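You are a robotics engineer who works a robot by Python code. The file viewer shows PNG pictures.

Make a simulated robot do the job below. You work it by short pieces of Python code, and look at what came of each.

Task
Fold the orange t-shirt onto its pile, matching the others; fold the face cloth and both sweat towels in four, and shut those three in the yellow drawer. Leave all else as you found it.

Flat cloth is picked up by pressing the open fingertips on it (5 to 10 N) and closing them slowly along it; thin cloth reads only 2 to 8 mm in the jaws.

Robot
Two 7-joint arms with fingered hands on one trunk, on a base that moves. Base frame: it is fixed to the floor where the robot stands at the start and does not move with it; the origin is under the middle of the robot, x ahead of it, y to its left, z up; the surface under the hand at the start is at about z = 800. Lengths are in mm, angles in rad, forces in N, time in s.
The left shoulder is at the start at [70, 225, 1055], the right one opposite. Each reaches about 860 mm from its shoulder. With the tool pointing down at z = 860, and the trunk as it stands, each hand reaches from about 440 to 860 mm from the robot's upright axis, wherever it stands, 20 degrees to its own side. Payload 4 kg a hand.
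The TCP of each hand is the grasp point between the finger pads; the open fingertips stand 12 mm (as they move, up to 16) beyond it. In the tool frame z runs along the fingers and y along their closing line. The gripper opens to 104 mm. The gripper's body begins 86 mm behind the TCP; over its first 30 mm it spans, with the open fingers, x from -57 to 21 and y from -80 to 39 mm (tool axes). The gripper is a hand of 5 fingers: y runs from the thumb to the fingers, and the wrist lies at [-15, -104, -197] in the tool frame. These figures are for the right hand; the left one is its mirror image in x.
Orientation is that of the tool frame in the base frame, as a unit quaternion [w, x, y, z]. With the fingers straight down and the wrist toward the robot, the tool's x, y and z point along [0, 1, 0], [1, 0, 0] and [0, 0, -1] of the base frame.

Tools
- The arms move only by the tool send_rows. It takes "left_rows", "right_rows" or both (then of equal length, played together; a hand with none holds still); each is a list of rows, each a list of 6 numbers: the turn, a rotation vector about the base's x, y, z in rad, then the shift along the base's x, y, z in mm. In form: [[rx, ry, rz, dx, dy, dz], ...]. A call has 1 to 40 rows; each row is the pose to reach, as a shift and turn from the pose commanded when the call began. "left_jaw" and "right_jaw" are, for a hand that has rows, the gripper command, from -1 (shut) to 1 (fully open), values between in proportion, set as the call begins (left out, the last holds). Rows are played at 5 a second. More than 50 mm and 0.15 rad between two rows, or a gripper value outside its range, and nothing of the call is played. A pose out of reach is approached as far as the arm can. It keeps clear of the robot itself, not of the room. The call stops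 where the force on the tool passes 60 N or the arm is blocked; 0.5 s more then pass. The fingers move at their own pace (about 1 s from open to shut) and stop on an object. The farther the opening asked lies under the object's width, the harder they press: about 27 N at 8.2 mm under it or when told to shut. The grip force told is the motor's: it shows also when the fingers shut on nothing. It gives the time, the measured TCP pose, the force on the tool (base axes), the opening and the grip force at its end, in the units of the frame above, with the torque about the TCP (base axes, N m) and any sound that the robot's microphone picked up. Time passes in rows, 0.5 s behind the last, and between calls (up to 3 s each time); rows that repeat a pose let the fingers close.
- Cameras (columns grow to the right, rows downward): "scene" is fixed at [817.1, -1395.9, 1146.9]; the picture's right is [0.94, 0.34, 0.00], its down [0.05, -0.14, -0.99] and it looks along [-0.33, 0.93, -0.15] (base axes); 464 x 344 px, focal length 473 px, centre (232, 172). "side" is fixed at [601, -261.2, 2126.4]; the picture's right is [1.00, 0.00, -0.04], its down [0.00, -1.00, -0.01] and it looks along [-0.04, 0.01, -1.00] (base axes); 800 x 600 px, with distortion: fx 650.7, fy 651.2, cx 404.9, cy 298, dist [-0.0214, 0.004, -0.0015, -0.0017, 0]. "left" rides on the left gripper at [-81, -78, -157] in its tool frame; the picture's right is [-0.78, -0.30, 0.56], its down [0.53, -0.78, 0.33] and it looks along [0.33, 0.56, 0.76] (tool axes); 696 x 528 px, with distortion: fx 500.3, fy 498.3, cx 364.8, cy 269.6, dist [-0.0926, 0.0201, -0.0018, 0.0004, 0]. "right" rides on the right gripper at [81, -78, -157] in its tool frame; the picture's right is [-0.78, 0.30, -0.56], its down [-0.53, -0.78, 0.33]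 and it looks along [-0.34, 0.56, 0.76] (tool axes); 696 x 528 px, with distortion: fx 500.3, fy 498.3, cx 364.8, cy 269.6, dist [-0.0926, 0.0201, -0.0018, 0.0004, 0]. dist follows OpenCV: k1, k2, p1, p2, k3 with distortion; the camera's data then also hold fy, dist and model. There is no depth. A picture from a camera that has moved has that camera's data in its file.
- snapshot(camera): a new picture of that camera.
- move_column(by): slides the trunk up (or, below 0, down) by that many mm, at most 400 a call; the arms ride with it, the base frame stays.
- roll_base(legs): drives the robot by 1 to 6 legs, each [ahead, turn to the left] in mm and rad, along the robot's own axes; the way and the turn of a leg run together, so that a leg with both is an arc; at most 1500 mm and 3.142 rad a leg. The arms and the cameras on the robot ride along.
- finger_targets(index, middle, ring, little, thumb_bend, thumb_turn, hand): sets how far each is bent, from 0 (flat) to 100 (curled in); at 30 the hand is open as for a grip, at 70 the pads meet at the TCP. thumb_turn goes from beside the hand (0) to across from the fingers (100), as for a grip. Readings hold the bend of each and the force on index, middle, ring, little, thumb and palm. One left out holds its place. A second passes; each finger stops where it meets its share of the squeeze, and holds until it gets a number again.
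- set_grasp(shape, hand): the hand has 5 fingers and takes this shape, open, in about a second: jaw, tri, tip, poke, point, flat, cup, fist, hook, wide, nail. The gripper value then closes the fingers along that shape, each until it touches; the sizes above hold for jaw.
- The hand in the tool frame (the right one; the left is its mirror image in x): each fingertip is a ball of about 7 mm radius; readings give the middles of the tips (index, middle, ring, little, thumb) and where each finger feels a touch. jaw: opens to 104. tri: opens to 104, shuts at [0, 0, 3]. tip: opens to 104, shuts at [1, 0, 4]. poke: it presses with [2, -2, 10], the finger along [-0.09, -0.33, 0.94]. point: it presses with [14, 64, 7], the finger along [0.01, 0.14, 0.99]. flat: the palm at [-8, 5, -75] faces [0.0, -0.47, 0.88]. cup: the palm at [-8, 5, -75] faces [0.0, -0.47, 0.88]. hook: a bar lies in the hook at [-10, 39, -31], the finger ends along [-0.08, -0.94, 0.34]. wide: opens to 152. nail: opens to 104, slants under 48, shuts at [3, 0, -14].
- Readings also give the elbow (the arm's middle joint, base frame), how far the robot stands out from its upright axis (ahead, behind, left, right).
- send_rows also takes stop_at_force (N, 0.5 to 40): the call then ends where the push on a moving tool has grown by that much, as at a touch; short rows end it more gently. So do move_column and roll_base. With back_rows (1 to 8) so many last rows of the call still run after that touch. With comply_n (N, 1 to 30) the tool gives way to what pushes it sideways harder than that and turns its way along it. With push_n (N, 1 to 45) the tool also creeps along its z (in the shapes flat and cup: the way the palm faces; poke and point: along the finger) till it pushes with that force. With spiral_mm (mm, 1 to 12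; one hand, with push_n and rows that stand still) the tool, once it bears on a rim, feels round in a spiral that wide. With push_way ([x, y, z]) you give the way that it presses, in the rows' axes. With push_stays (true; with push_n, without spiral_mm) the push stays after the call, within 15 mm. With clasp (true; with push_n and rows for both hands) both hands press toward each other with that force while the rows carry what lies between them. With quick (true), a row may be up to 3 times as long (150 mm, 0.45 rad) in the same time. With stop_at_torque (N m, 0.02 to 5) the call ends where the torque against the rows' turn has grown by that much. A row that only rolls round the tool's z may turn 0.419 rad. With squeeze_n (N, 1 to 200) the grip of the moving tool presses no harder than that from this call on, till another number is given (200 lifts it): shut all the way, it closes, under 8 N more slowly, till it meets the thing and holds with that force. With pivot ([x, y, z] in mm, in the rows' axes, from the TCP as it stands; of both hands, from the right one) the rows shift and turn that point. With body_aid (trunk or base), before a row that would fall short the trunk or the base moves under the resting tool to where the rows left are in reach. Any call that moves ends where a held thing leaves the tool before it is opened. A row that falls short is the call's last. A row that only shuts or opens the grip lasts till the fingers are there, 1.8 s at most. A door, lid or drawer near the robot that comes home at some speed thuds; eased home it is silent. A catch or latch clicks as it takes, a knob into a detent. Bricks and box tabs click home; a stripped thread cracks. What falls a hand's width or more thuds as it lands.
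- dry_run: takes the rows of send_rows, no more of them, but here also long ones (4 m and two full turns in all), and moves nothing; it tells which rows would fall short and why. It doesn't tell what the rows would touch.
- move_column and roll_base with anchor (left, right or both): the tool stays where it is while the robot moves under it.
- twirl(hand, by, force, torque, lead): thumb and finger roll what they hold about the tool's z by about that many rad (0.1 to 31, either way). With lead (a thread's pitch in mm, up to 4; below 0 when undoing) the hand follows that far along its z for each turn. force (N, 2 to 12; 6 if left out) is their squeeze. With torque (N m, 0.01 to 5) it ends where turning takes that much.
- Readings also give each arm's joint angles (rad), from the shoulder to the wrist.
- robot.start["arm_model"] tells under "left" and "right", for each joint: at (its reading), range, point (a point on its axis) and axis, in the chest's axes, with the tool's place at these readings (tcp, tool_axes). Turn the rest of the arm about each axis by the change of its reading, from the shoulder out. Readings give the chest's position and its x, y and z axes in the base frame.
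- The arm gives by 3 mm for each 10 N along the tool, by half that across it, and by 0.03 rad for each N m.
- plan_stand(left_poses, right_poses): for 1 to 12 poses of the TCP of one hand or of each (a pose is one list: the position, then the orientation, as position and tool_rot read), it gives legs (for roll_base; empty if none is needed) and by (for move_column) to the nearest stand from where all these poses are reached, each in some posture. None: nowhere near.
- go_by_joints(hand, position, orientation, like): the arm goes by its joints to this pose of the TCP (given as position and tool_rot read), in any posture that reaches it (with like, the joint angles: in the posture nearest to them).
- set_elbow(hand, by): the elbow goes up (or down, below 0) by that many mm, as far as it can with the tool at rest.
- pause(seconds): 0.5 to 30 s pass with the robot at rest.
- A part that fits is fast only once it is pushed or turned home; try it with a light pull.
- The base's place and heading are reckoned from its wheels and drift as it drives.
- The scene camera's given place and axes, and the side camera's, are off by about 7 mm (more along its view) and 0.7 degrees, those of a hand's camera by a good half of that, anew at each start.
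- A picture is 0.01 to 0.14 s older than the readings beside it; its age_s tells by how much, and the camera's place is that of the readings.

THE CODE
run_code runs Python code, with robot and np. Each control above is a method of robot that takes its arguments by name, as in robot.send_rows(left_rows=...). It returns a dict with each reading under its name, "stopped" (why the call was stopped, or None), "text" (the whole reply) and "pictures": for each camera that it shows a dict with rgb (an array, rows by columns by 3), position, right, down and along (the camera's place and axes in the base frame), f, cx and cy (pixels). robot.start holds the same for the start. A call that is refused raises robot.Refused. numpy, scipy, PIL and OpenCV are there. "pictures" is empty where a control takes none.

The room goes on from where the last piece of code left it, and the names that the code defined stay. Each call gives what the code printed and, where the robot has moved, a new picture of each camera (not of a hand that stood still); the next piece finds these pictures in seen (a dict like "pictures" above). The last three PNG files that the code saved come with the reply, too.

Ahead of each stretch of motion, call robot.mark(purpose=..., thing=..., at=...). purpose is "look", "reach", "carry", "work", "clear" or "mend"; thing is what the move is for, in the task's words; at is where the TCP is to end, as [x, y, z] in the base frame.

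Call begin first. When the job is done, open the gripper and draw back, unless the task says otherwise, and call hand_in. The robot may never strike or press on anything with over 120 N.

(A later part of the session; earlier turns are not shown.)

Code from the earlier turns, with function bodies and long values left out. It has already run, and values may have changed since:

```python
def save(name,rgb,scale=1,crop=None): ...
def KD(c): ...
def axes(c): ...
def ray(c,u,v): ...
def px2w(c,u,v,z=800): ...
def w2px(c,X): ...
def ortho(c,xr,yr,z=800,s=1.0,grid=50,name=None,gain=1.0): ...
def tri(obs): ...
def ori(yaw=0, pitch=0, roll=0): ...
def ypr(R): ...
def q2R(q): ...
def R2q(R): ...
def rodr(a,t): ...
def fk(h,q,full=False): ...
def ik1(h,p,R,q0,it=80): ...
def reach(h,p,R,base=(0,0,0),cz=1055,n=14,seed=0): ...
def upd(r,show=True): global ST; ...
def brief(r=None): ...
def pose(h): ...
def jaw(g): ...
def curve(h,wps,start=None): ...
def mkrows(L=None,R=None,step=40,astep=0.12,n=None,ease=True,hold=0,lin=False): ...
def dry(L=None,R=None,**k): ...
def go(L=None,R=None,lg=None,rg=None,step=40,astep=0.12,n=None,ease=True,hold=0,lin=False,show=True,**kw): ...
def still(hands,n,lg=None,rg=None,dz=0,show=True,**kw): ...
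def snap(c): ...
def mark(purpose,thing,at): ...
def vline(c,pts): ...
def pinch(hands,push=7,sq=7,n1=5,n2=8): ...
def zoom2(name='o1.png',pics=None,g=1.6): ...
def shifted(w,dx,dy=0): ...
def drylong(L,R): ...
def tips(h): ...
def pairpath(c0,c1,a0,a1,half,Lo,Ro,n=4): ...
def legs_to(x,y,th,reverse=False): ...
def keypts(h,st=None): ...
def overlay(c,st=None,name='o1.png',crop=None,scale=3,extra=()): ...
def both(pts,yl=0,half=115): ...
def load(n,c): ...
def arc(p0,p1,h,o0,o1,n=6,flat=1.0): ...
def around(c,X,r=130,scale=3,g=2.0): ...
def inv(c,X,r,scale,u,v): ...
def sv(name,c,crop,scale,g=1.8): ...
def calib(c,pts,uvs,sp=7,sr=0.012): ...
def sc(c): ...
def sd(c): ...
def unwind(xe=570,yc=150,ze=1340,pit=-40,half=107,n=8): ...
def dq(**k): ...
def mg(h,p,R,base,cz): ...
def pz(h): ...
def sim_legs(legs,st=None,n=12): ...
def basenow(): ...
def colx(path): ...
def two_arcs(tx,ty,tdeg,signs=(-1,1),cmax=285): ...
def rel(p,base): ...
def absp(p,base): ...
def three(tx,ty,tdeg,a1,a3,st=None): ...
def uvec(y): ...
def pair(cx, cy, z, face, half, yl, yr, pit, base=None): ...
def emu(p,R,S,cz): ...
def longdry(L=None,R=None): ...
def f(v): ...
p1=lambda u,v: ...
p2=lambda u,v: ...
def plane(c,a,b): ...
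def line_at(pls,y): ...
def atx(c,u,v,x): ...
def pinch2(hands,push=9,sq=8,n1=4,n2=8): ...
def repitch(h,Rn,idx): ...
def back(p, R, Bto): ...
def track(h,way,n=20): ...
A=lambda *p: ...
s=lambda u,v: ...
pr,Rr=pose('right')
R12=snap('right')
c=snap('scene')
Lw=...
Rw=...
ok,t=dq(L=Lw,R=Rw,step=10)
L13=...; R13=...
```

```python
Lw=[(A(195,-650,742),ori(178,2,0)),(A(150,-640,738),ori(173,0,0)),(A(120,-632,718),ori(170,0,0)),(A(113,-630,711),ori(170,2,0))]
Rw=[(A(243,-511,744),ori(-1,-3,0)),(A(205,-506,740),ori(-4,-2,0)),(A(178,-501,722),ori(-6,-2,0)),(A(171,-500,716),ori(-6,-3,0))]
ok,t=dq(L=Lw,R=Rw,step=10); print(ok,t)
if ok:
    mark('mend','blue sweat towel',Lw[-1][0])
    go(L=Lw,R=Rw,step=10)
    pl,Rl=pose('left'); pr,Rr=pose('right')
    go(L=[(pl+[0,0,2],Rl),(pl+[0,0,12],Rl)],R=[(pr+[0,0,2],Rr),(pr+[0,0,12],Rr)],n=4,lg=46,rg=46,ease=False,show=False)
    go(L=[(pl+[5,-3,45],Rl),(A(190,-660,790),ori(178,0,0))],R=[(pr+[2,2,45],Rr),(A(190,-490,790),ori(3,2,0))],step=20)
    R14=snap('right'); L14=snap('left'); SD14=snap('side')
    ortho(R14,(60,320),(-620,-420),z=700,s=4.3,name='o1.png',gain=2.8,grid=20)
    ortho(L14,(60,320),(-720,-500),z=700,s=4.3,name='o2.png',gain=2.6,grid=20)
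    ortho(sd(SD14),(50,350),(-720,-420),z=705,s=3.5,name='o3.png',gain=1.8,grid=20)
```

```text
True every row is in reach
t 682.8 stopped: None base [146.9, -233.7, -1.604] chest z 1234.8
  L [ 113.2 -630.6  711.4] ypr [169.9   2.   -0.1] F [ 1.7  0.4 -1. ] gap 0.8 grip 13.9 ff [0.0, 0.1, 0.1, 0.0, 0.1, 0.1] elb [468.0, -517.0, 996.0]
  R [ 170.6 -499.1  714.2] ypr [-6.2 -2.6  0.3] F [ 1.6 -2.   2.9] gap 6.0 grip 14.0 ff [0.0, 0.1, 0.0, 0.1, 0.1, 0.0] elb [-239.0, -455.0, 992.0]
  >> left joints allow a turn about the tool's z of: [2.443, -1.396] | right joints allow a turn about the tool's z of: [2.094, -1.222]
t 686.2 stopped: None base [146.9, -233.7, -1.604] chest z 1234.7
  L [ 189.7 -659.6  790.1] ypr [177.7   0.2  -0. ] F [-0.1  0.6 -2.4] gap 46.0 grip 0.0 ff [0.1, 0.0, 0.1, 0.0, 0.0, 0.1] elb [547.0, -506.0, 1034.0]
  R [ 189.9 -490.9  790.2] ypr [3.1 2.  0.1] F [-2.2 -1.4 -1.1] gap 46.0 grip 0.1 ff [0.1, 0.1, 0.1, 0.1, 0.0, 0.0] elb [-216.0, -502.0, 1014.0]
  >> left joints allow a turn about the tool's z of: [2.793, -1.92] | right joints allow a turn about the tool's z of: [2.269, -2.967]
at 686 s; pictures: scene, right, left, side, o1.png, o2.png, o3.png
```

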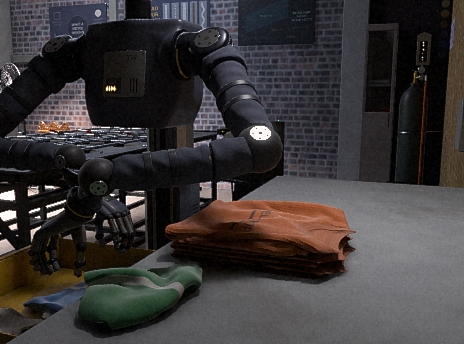

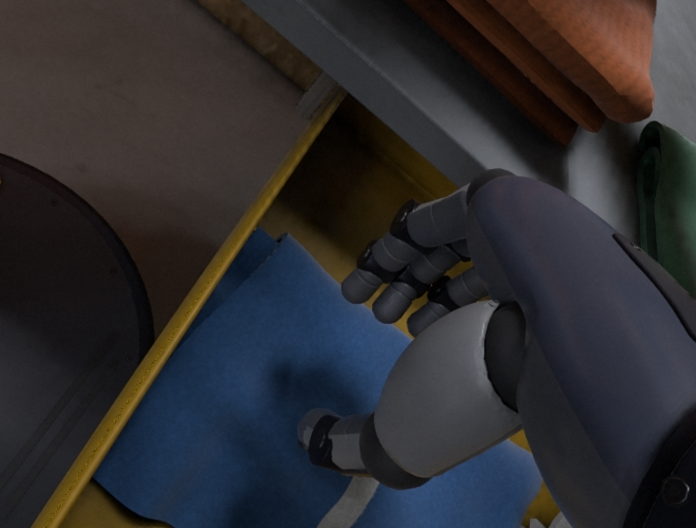

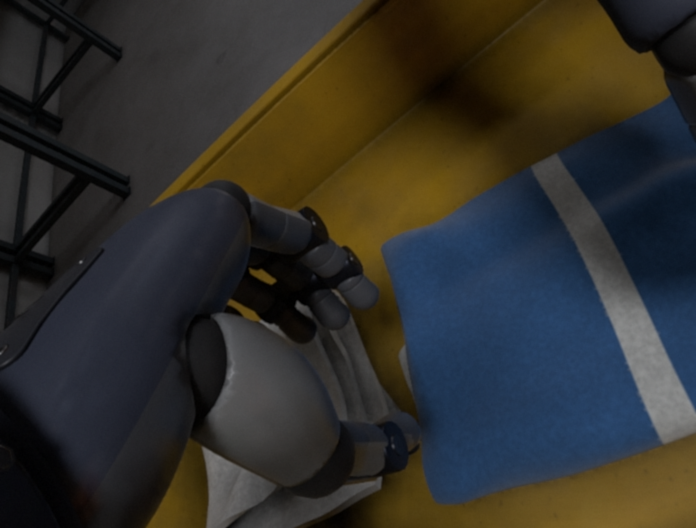

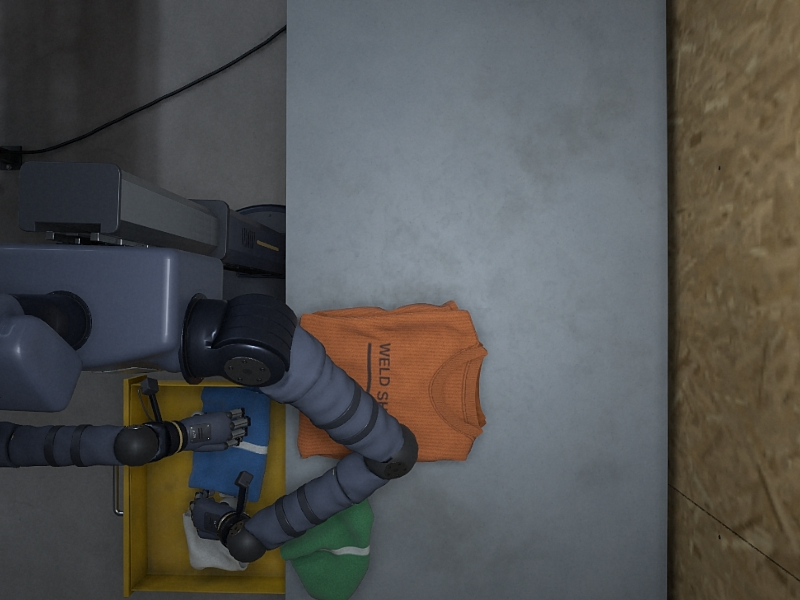

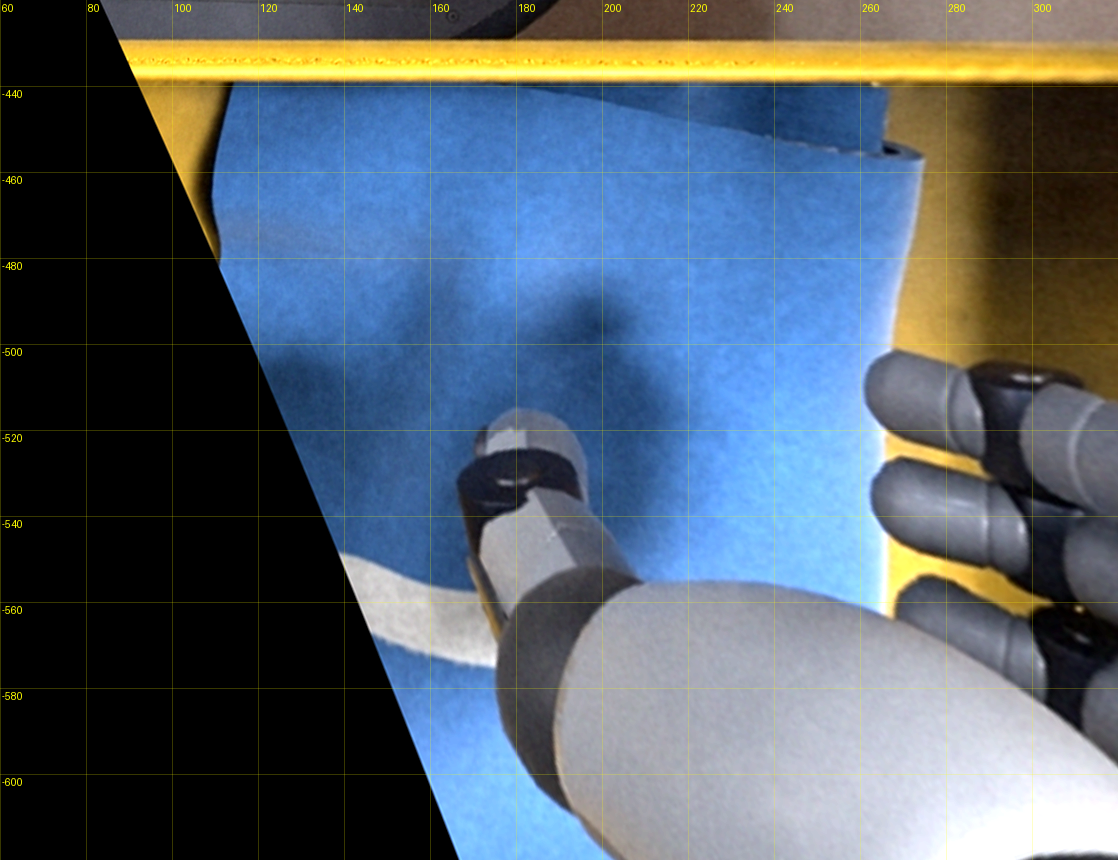

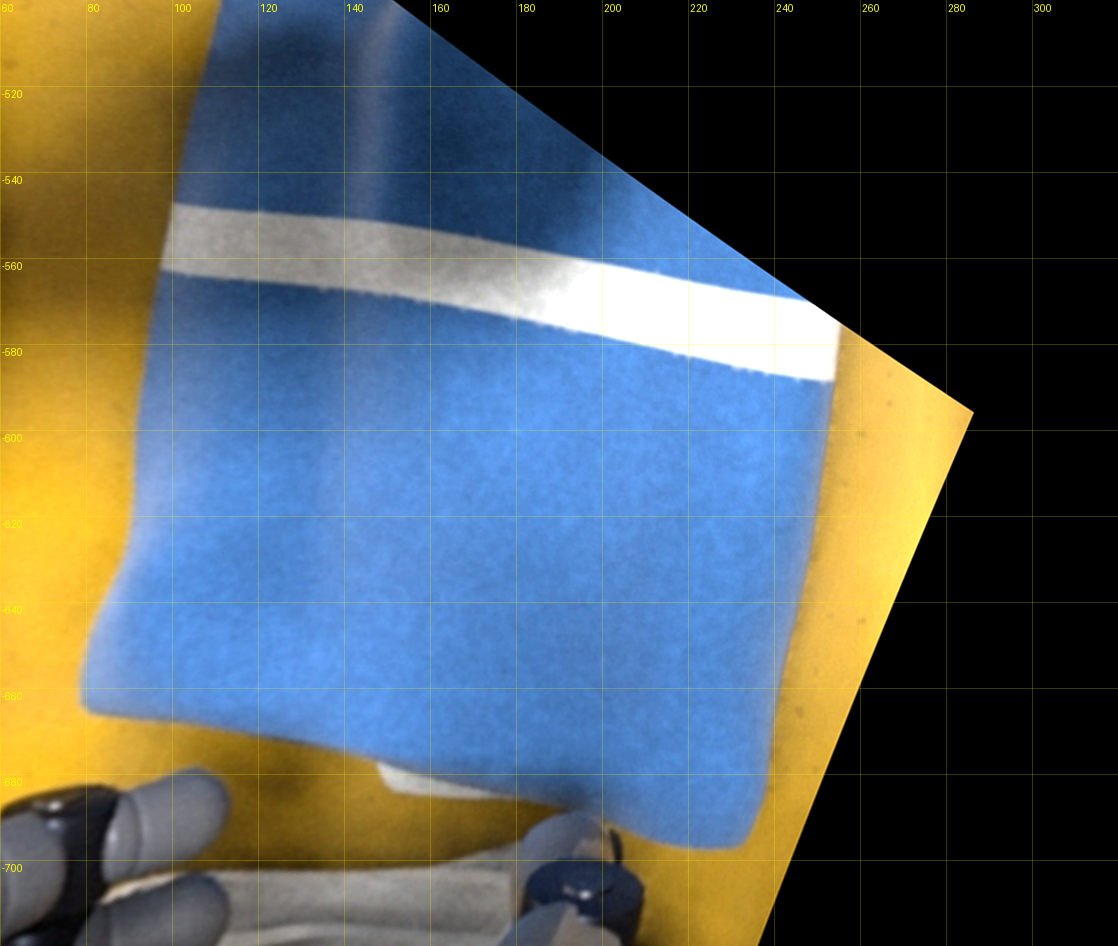

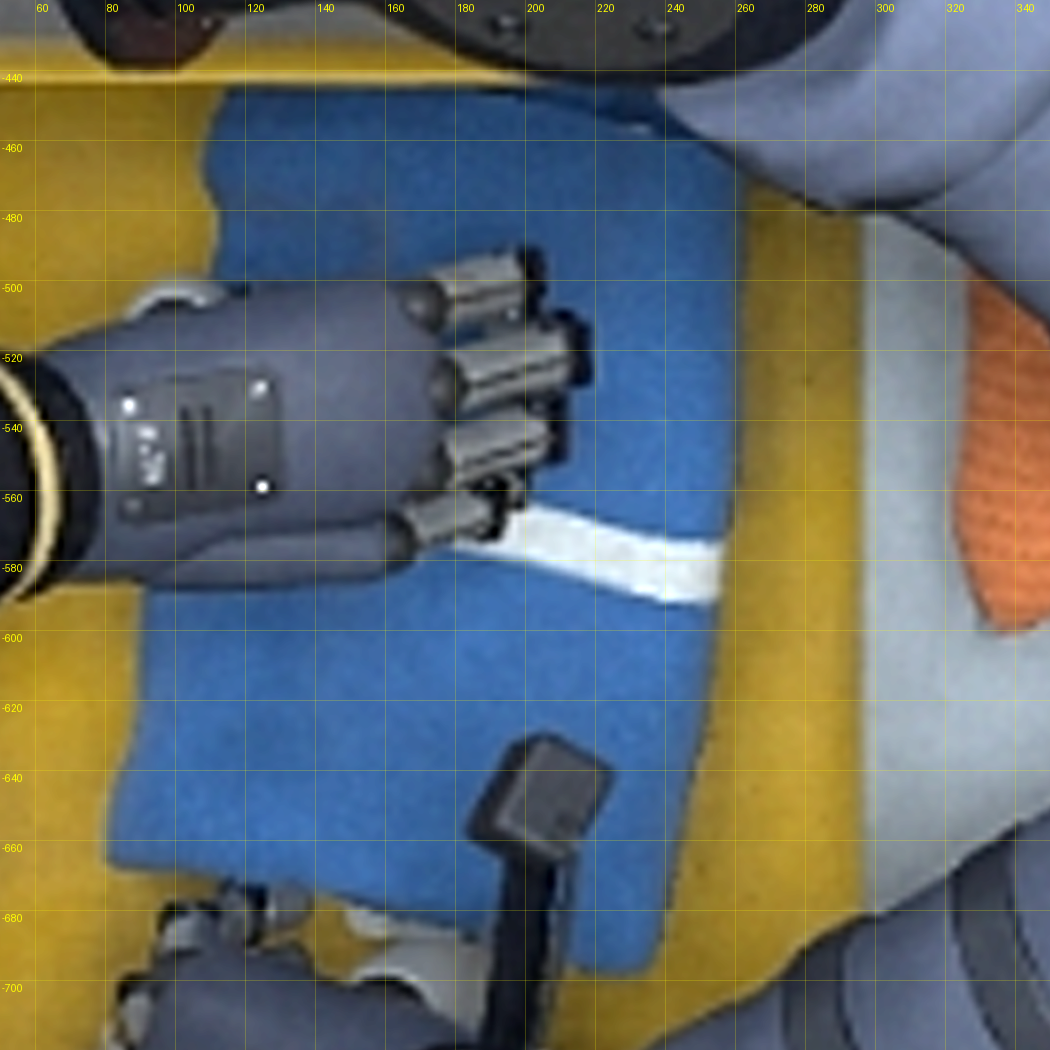

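```python
Lt=(A(220.5,-656,713),ori(162,-7,0)); Rt=(A(241.5,-487,711),ori(-4,7,0))
Lw=[(Lt[0]+[-3,0,42],Lt[1]),Lt]; Rw=[(Rt[0]+[-3,0,42],Rt[1]),Rt]
ok,t=dq(L=Lw,R=Rw,step=15); print(ok,t)
if ok:
    mark('mend','blue sweat towel',Rt[0])
    go(L=Lw,R=Rw,step=15,lg=47,rg=47)
    print(tips('left').round(0),tips('right').round(0))
    c=snap('left'); sv('o1.png',c,(200,150,696,528),2.2,2.4)
    c=snap('right'); sv('o2.png',c,(100,150,596,528),2.2,2.8)
```

```text
True every row is in reach
t 688.5 stopped: None base [146.9, -233.7, -1.604] chest z 1235.3
  L [ 220.8 -655.4  712.9] ypr [162.3  -7.1  -0.2] F [-0.9  1.9 -1.5] gap 47.0 grip 0.0 ff [0.0, 0.0, 0.1, 0.1, 0.0, 0.0] elb [529.9, -494.0, 1010.0]
  R [ 241.9 -486.8  711.2] ypr [-4.1  7.  -0.1] F [-1.5 -2.1  0.2] gap 46.0 grip 0.0 ff [0.1, 0.0, 0.0, 0.1, 0.1, 0.0] elb [-145.0, -486.0, 972.0]
  >> left joints allow a turn about the tool's z of: [2.269, -2.269] | right joints allow a turn about the tool's z of: [1.745, -1.745]
[[ 194. -641.  713.]
 [ 188. -656.  713.]
 [ 183. -672.  715.]
 [ 177. -686.  729.]
 [ 250. -665.  705.]] [[ 271. -482.  704.]
 [ 270. -499.  704.]
 [ 271. -517.  708.]
 [ 273. -532.  720.]
 [ 211. -484.  713.]]
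at 688 s; pictures: scene, right, left, side, o1.png, o2.png
```

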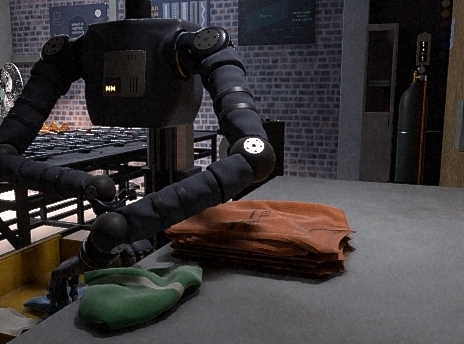

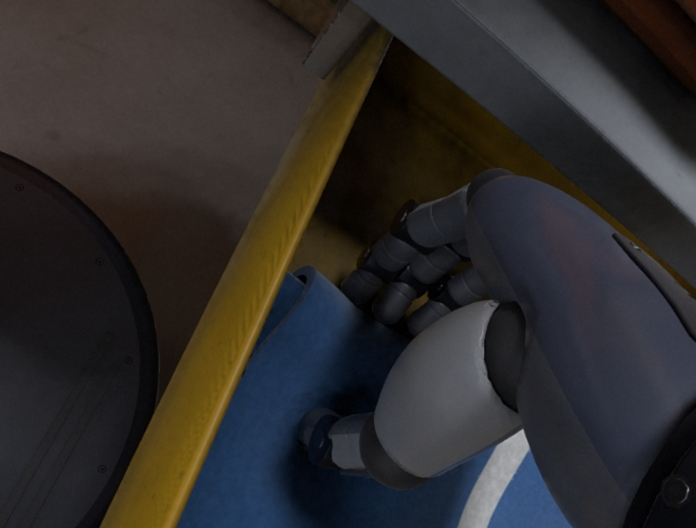

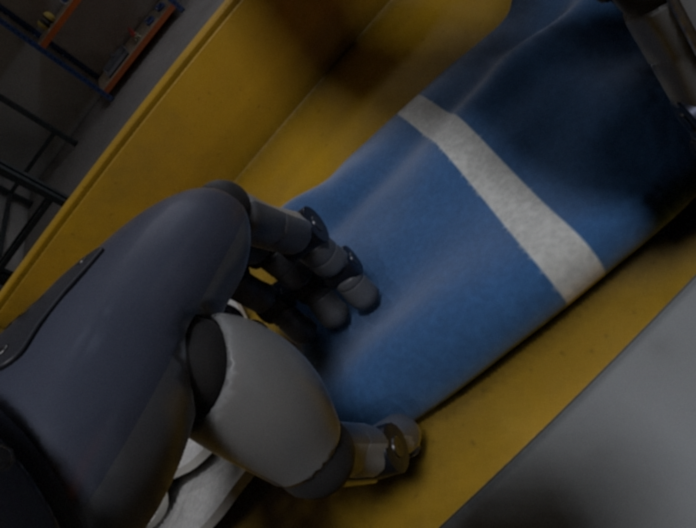

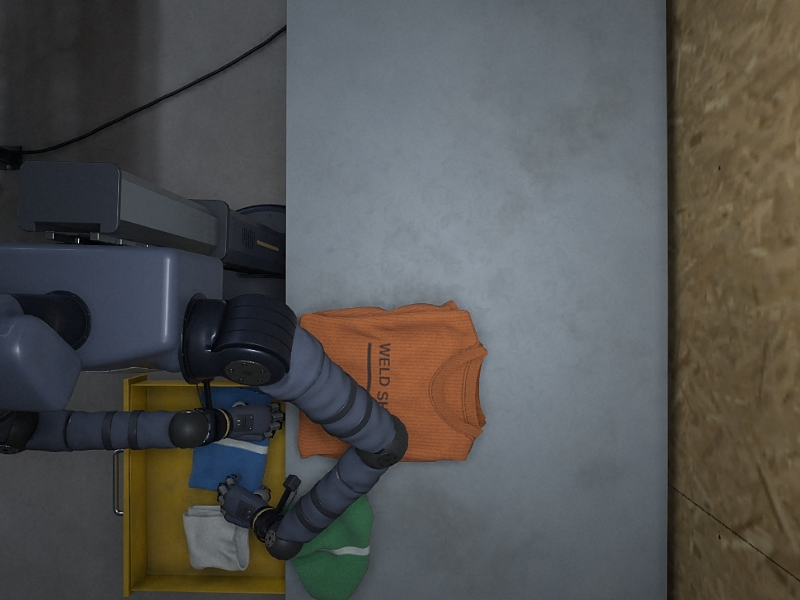

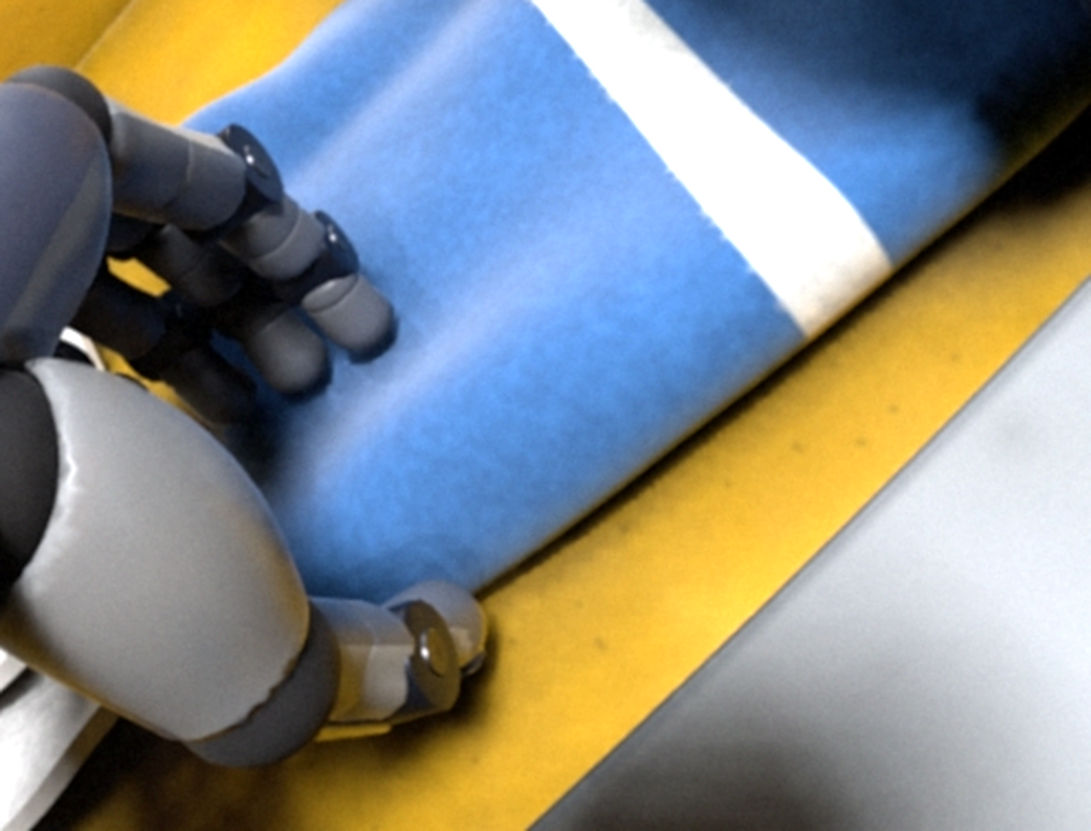

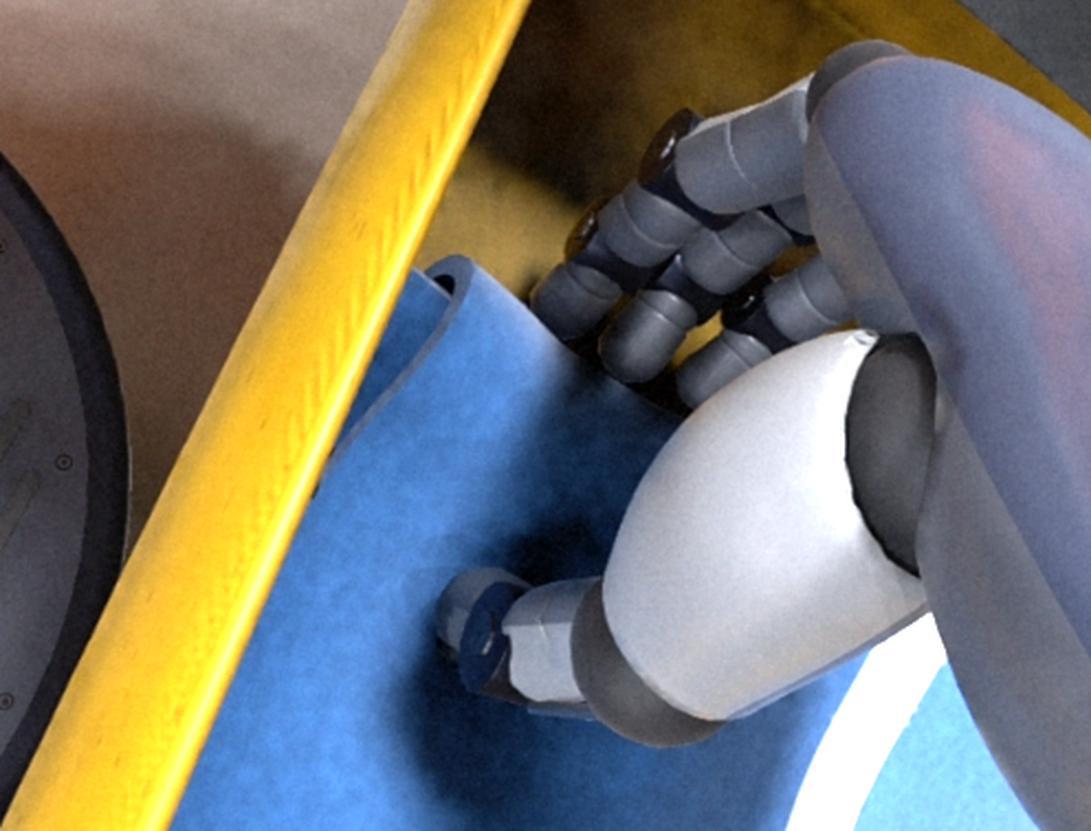

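```python
pinch2(['left','right'],push=9,sq=9,n1=5,n2=9)
print(tips('left').round(0),tips('right').round(0))
pl,Rl=pose('left'); pr,Rr=pose('right')
Lw=[(pl+[-8,-2,40],ori(168,-3,0)),(A(196,-662,800),ori(178,0,0)),(A(195,-664,860),ori(180,0,0))]
Rw=[(pr+[-10,0,40],ori(-3,3,0)),(A(212,-491,800),ori(0,0,0)),(A(205,-492,860),ori(0,0,0))]
ok,t=dq(L=Lw,R=Rw,step=14); print(ok,t)
if ok:
    go(L=Lw,R=Rw,step=14,lg=0,rg=0,squeeze_n=14)
    print(tips('left').round(0),tips('right').round(0))
    SC15=snap('scene'); sv('o3.png',SC15,(0,190,170,344),6.5,1.8)
    L15=snap('left'); sv('o1.png',L15,(200,0,696,528),1.8,2.4)
    R15=snap('right'); sv('o2.png',R15,(0,150,596,528),2,2.4)
```

```text
down left [ 219.9 -655.7  704.2] [704. 704. 708. 721. 696.] [0.0, 0.0, 0.0, 0.0, 0.0, 0.0]
  down right [ 242.4 -485.5  703. ] [695. 695. 700. 711. 704.] [0.0, 0.0, 0.1, 0.1, 0.0, 0.0]
t 692.5 stopped: None base [146.9, -233.7, -1.604] chest z 1235.4
  L [ 218.3 -655.7  705.2] ypr [162.   -7.5   0.2] F [0.1 2.6 8.6] gap 18.5 grip 9.3 ff [0.0, 0.0, 0.1, 0.0, 0.1, 0.0] elb [524.0, -493.0, 1006.0]
  R [ 241.9 -485.7  702.8] ypr [-4.   7.4 -0.3] F [-3.1 -2.5 11.9] gap 7.2 grip 8.6 ff [0.1, 0.2, 0.1, 0.0, 0.0, 0.0] elb [-141.0, -483.0, 970.0]
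  >> left joints allow a turn about the tool's z of: [2.269, -2.094] | right joints allow a turn about the tool's z of: [1.745, -1.745]
[[ 203. -644.  703.]
 [ 198. -662.  704.]
 [ 197. -678.  707.]
 [ 194. -692.  719.]
 [ 231. -658.  701.]] [[ 240. -479.  701.]
 [ 241. -497.  700.]
 [ 240. -514.  702.]
 [ 243. -529.  715.]
 [ 214. -485.  704.]]
True every row is in reach
t 696.3 stopped: None base [146.9, -233.7, -1.604] chest z 1234.9
  L [ 197.5 -663.8  854.2] ypr [179.9   0.6  -0.2] F [ 0.1  1.3 -2.4] gap 16.2 grip 14.2 ff [0.1, 0.1, 0.0, 0.0, 0.0, 0.0] elb [563.0, -515.0, 1060.0]
  R [ 204.3 -493.   855.3] ypr [-0.2 -0.2  0.5] F [-1.2 -3.  -3.2] gap 0.0 grip 13.7 ff [0.0, 0.1, 0.1, 0.0, 0.0, 0.1] elb [-210.0, -518.0, 1027.0]
  >> left joints allow a turn about the tool's z of: [2.967, -1.92] | right joints allow a turn about the tool's z of: [0.873, -3.491]
[[ 181. -658.  851.]
 [ 183. -675.  851.]
 [ 185. -691.  853.]
 [ 184. -706.  866.]
 [ 209. -663.  852.]] [[ 204. -485.  853.]
 [ 205. -503.  852.]
 [ 204. -521.  854.]
 [ 207. -536.  867.]
 [ 182. -493.  852.]]
at 698 s; pictures: scene, right, left, side, o3.png, o1.png, o2.png
```

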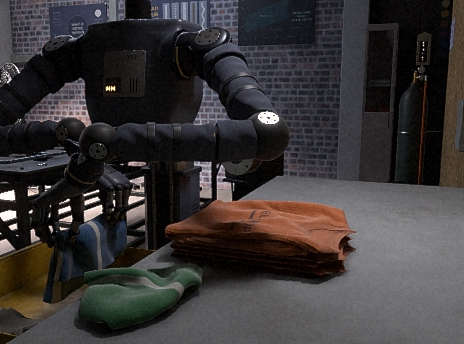

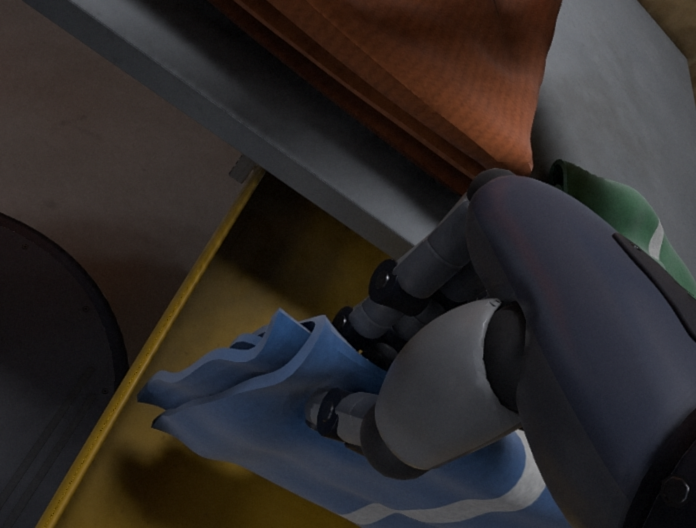

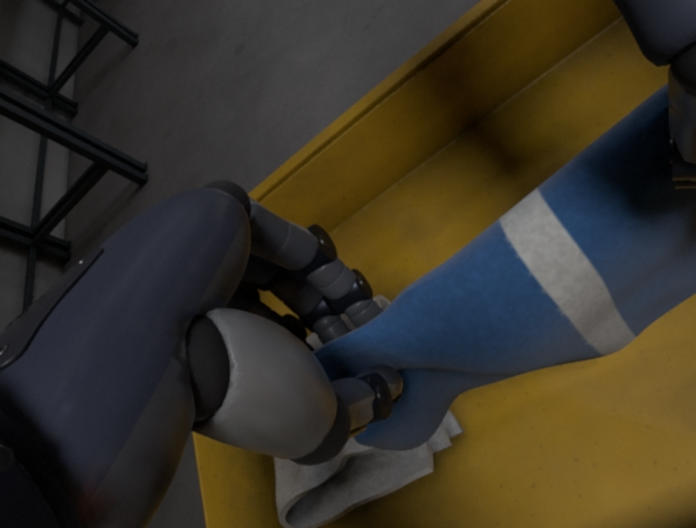

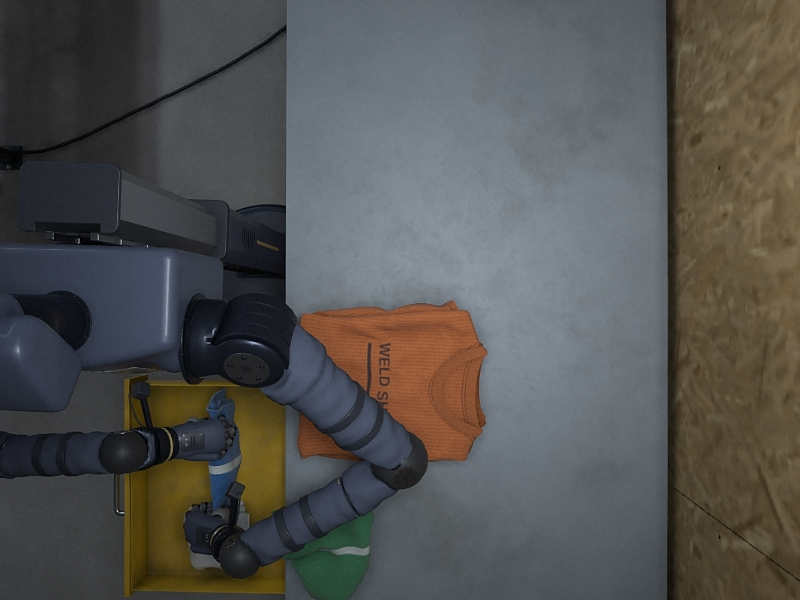

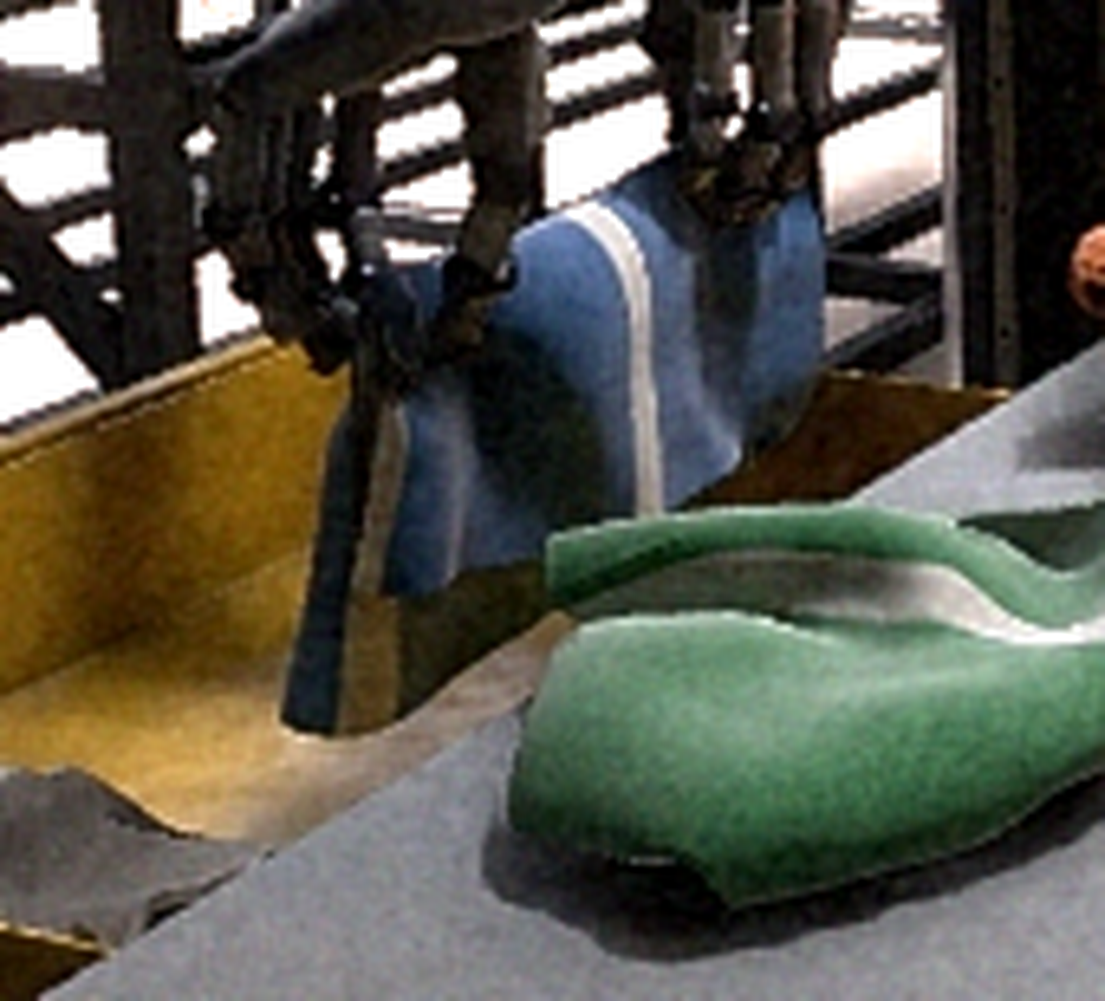

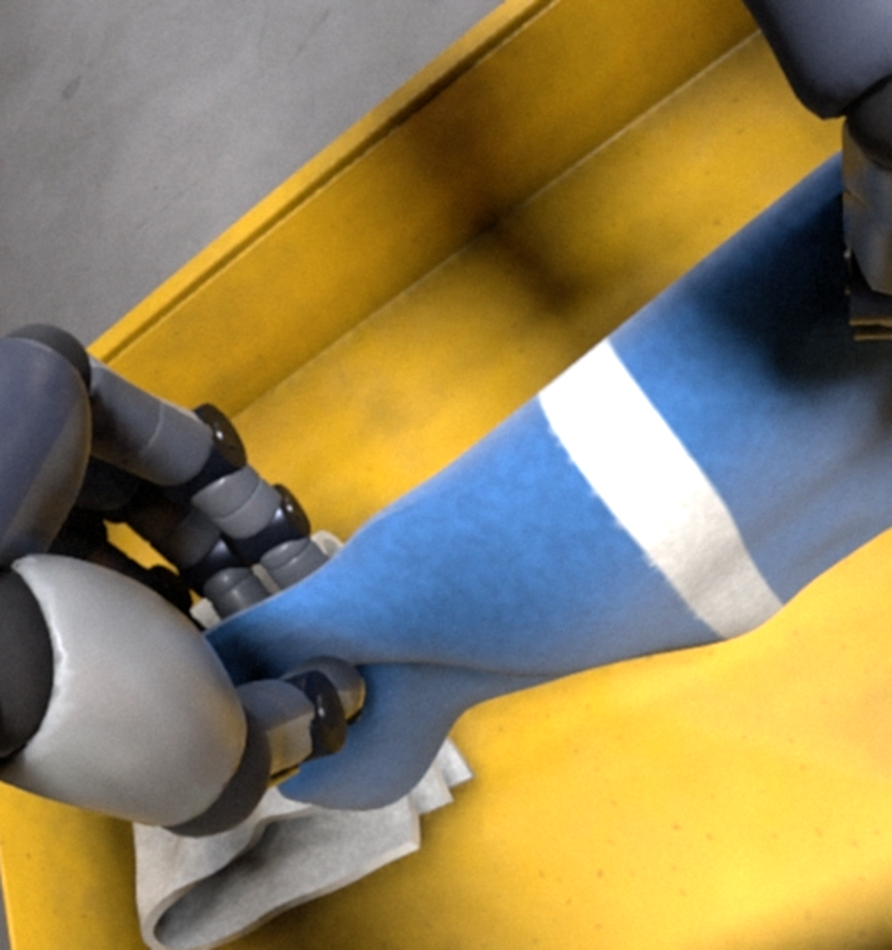

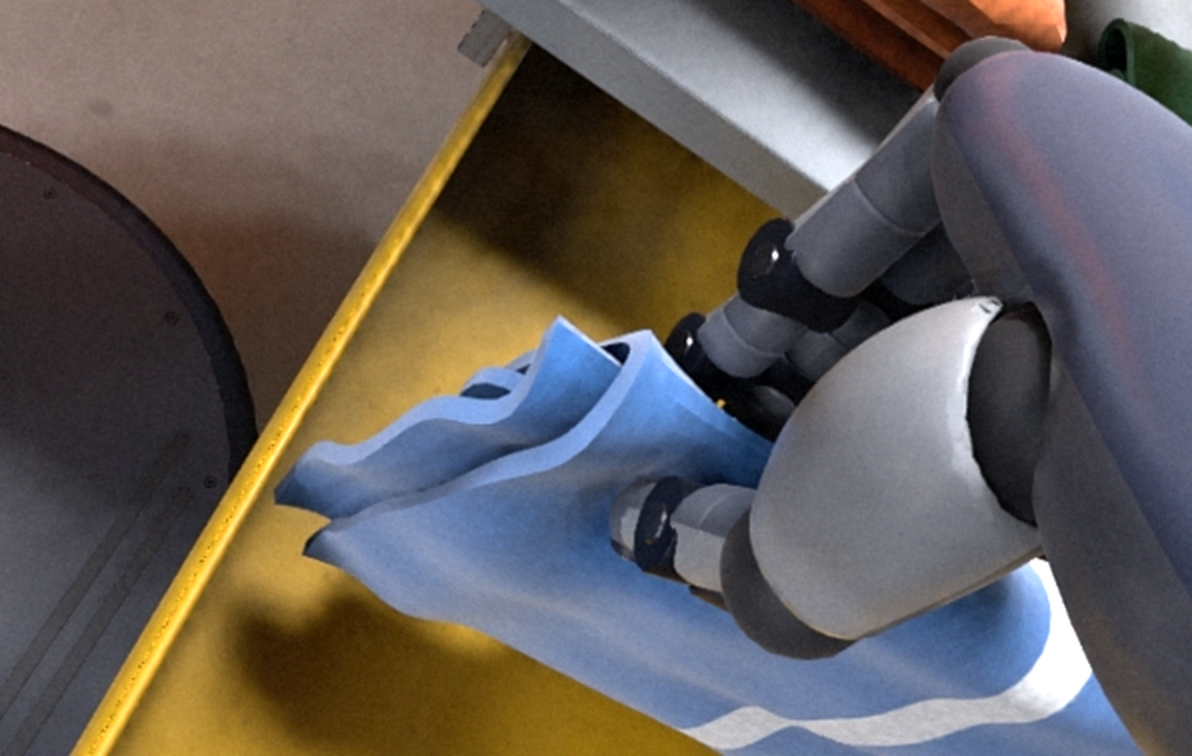

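```python
XZ=[(200,832,0),(165,800,12),(120,762,16),(75,730,10),(44,714,2)]
Lw=[];Rw=[]
for i,(x,z,pit) in enumerate(XZ):
    Lw.append((A(x-3,-663,z),ori(180,pit,0))); Rw.append((A(x+4,-492,z),ori(0,-pit+(8 if i==4 else 0),0)))
ok,t=dq(L=Lw,R=Rw,step=12); print(ok,t)
if ok:
    mark('mend','blue sweat towel',Rw[-1][0])
    go(L=Lw,R=Rw,step=12)
    print(tips('left').round(0),tips('right').round(0))
    ortho(sd(snap('side')),(-50,250),(-720,-420),z=705,s=3.5,name='o3.png',gain=1.8,grid=20)
    c=snap('left'); sv('o1.png',c,(200,100,696,528),2.2,2.4)
    c=snap('right'); sv('o2.png',c,(100,0,596,528),2,2.6)
```

```text
True every row is in reach
t 702.7 stopped: None base [146.9, -233.7, -1.604] chest z 1235.4
  L [  40.4 -663.1  715.8] ypr [-179.8    1.9    0.1] F [1.7 1.5 1.6] gap 14.0 grip 14.0 ff [0.0, 0.0, 0.0, 0.0, 0.0, 0.1] elb [402.0, -531.0, 990.0]
  R [  49.1 -491.9  714.7] ypr [ 0.2  5.4 -0.2] F [ 0.8 -2.3  1.5] gap 0.0 grip 14.2 ff [0.0, 0.0, 0.0, 0.0, 0.0, 0.0] elb [-310.0, -452.0, 1057.0]
  >> left joints allow a turn about the tool's z of: [1.047, -1.571] | right joints allow a turn about the tool's z of: [3.142, -3.84]
[[  24. -657.  711.]
 [  27. -674.  711.]
 [  29. -691.  714.]
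 [  28. -707.  728.]
 [  50. -663.  714.]] [[  46. -485.  712.]
 [  49. -502.  711.]
 [  49. -520.  714.]
 [  53. -535.  727.]
 [  26. -492.  713.]]
at 703 s; pictures: scene, right, left, side, o3.png, o1.png, o2.png
```

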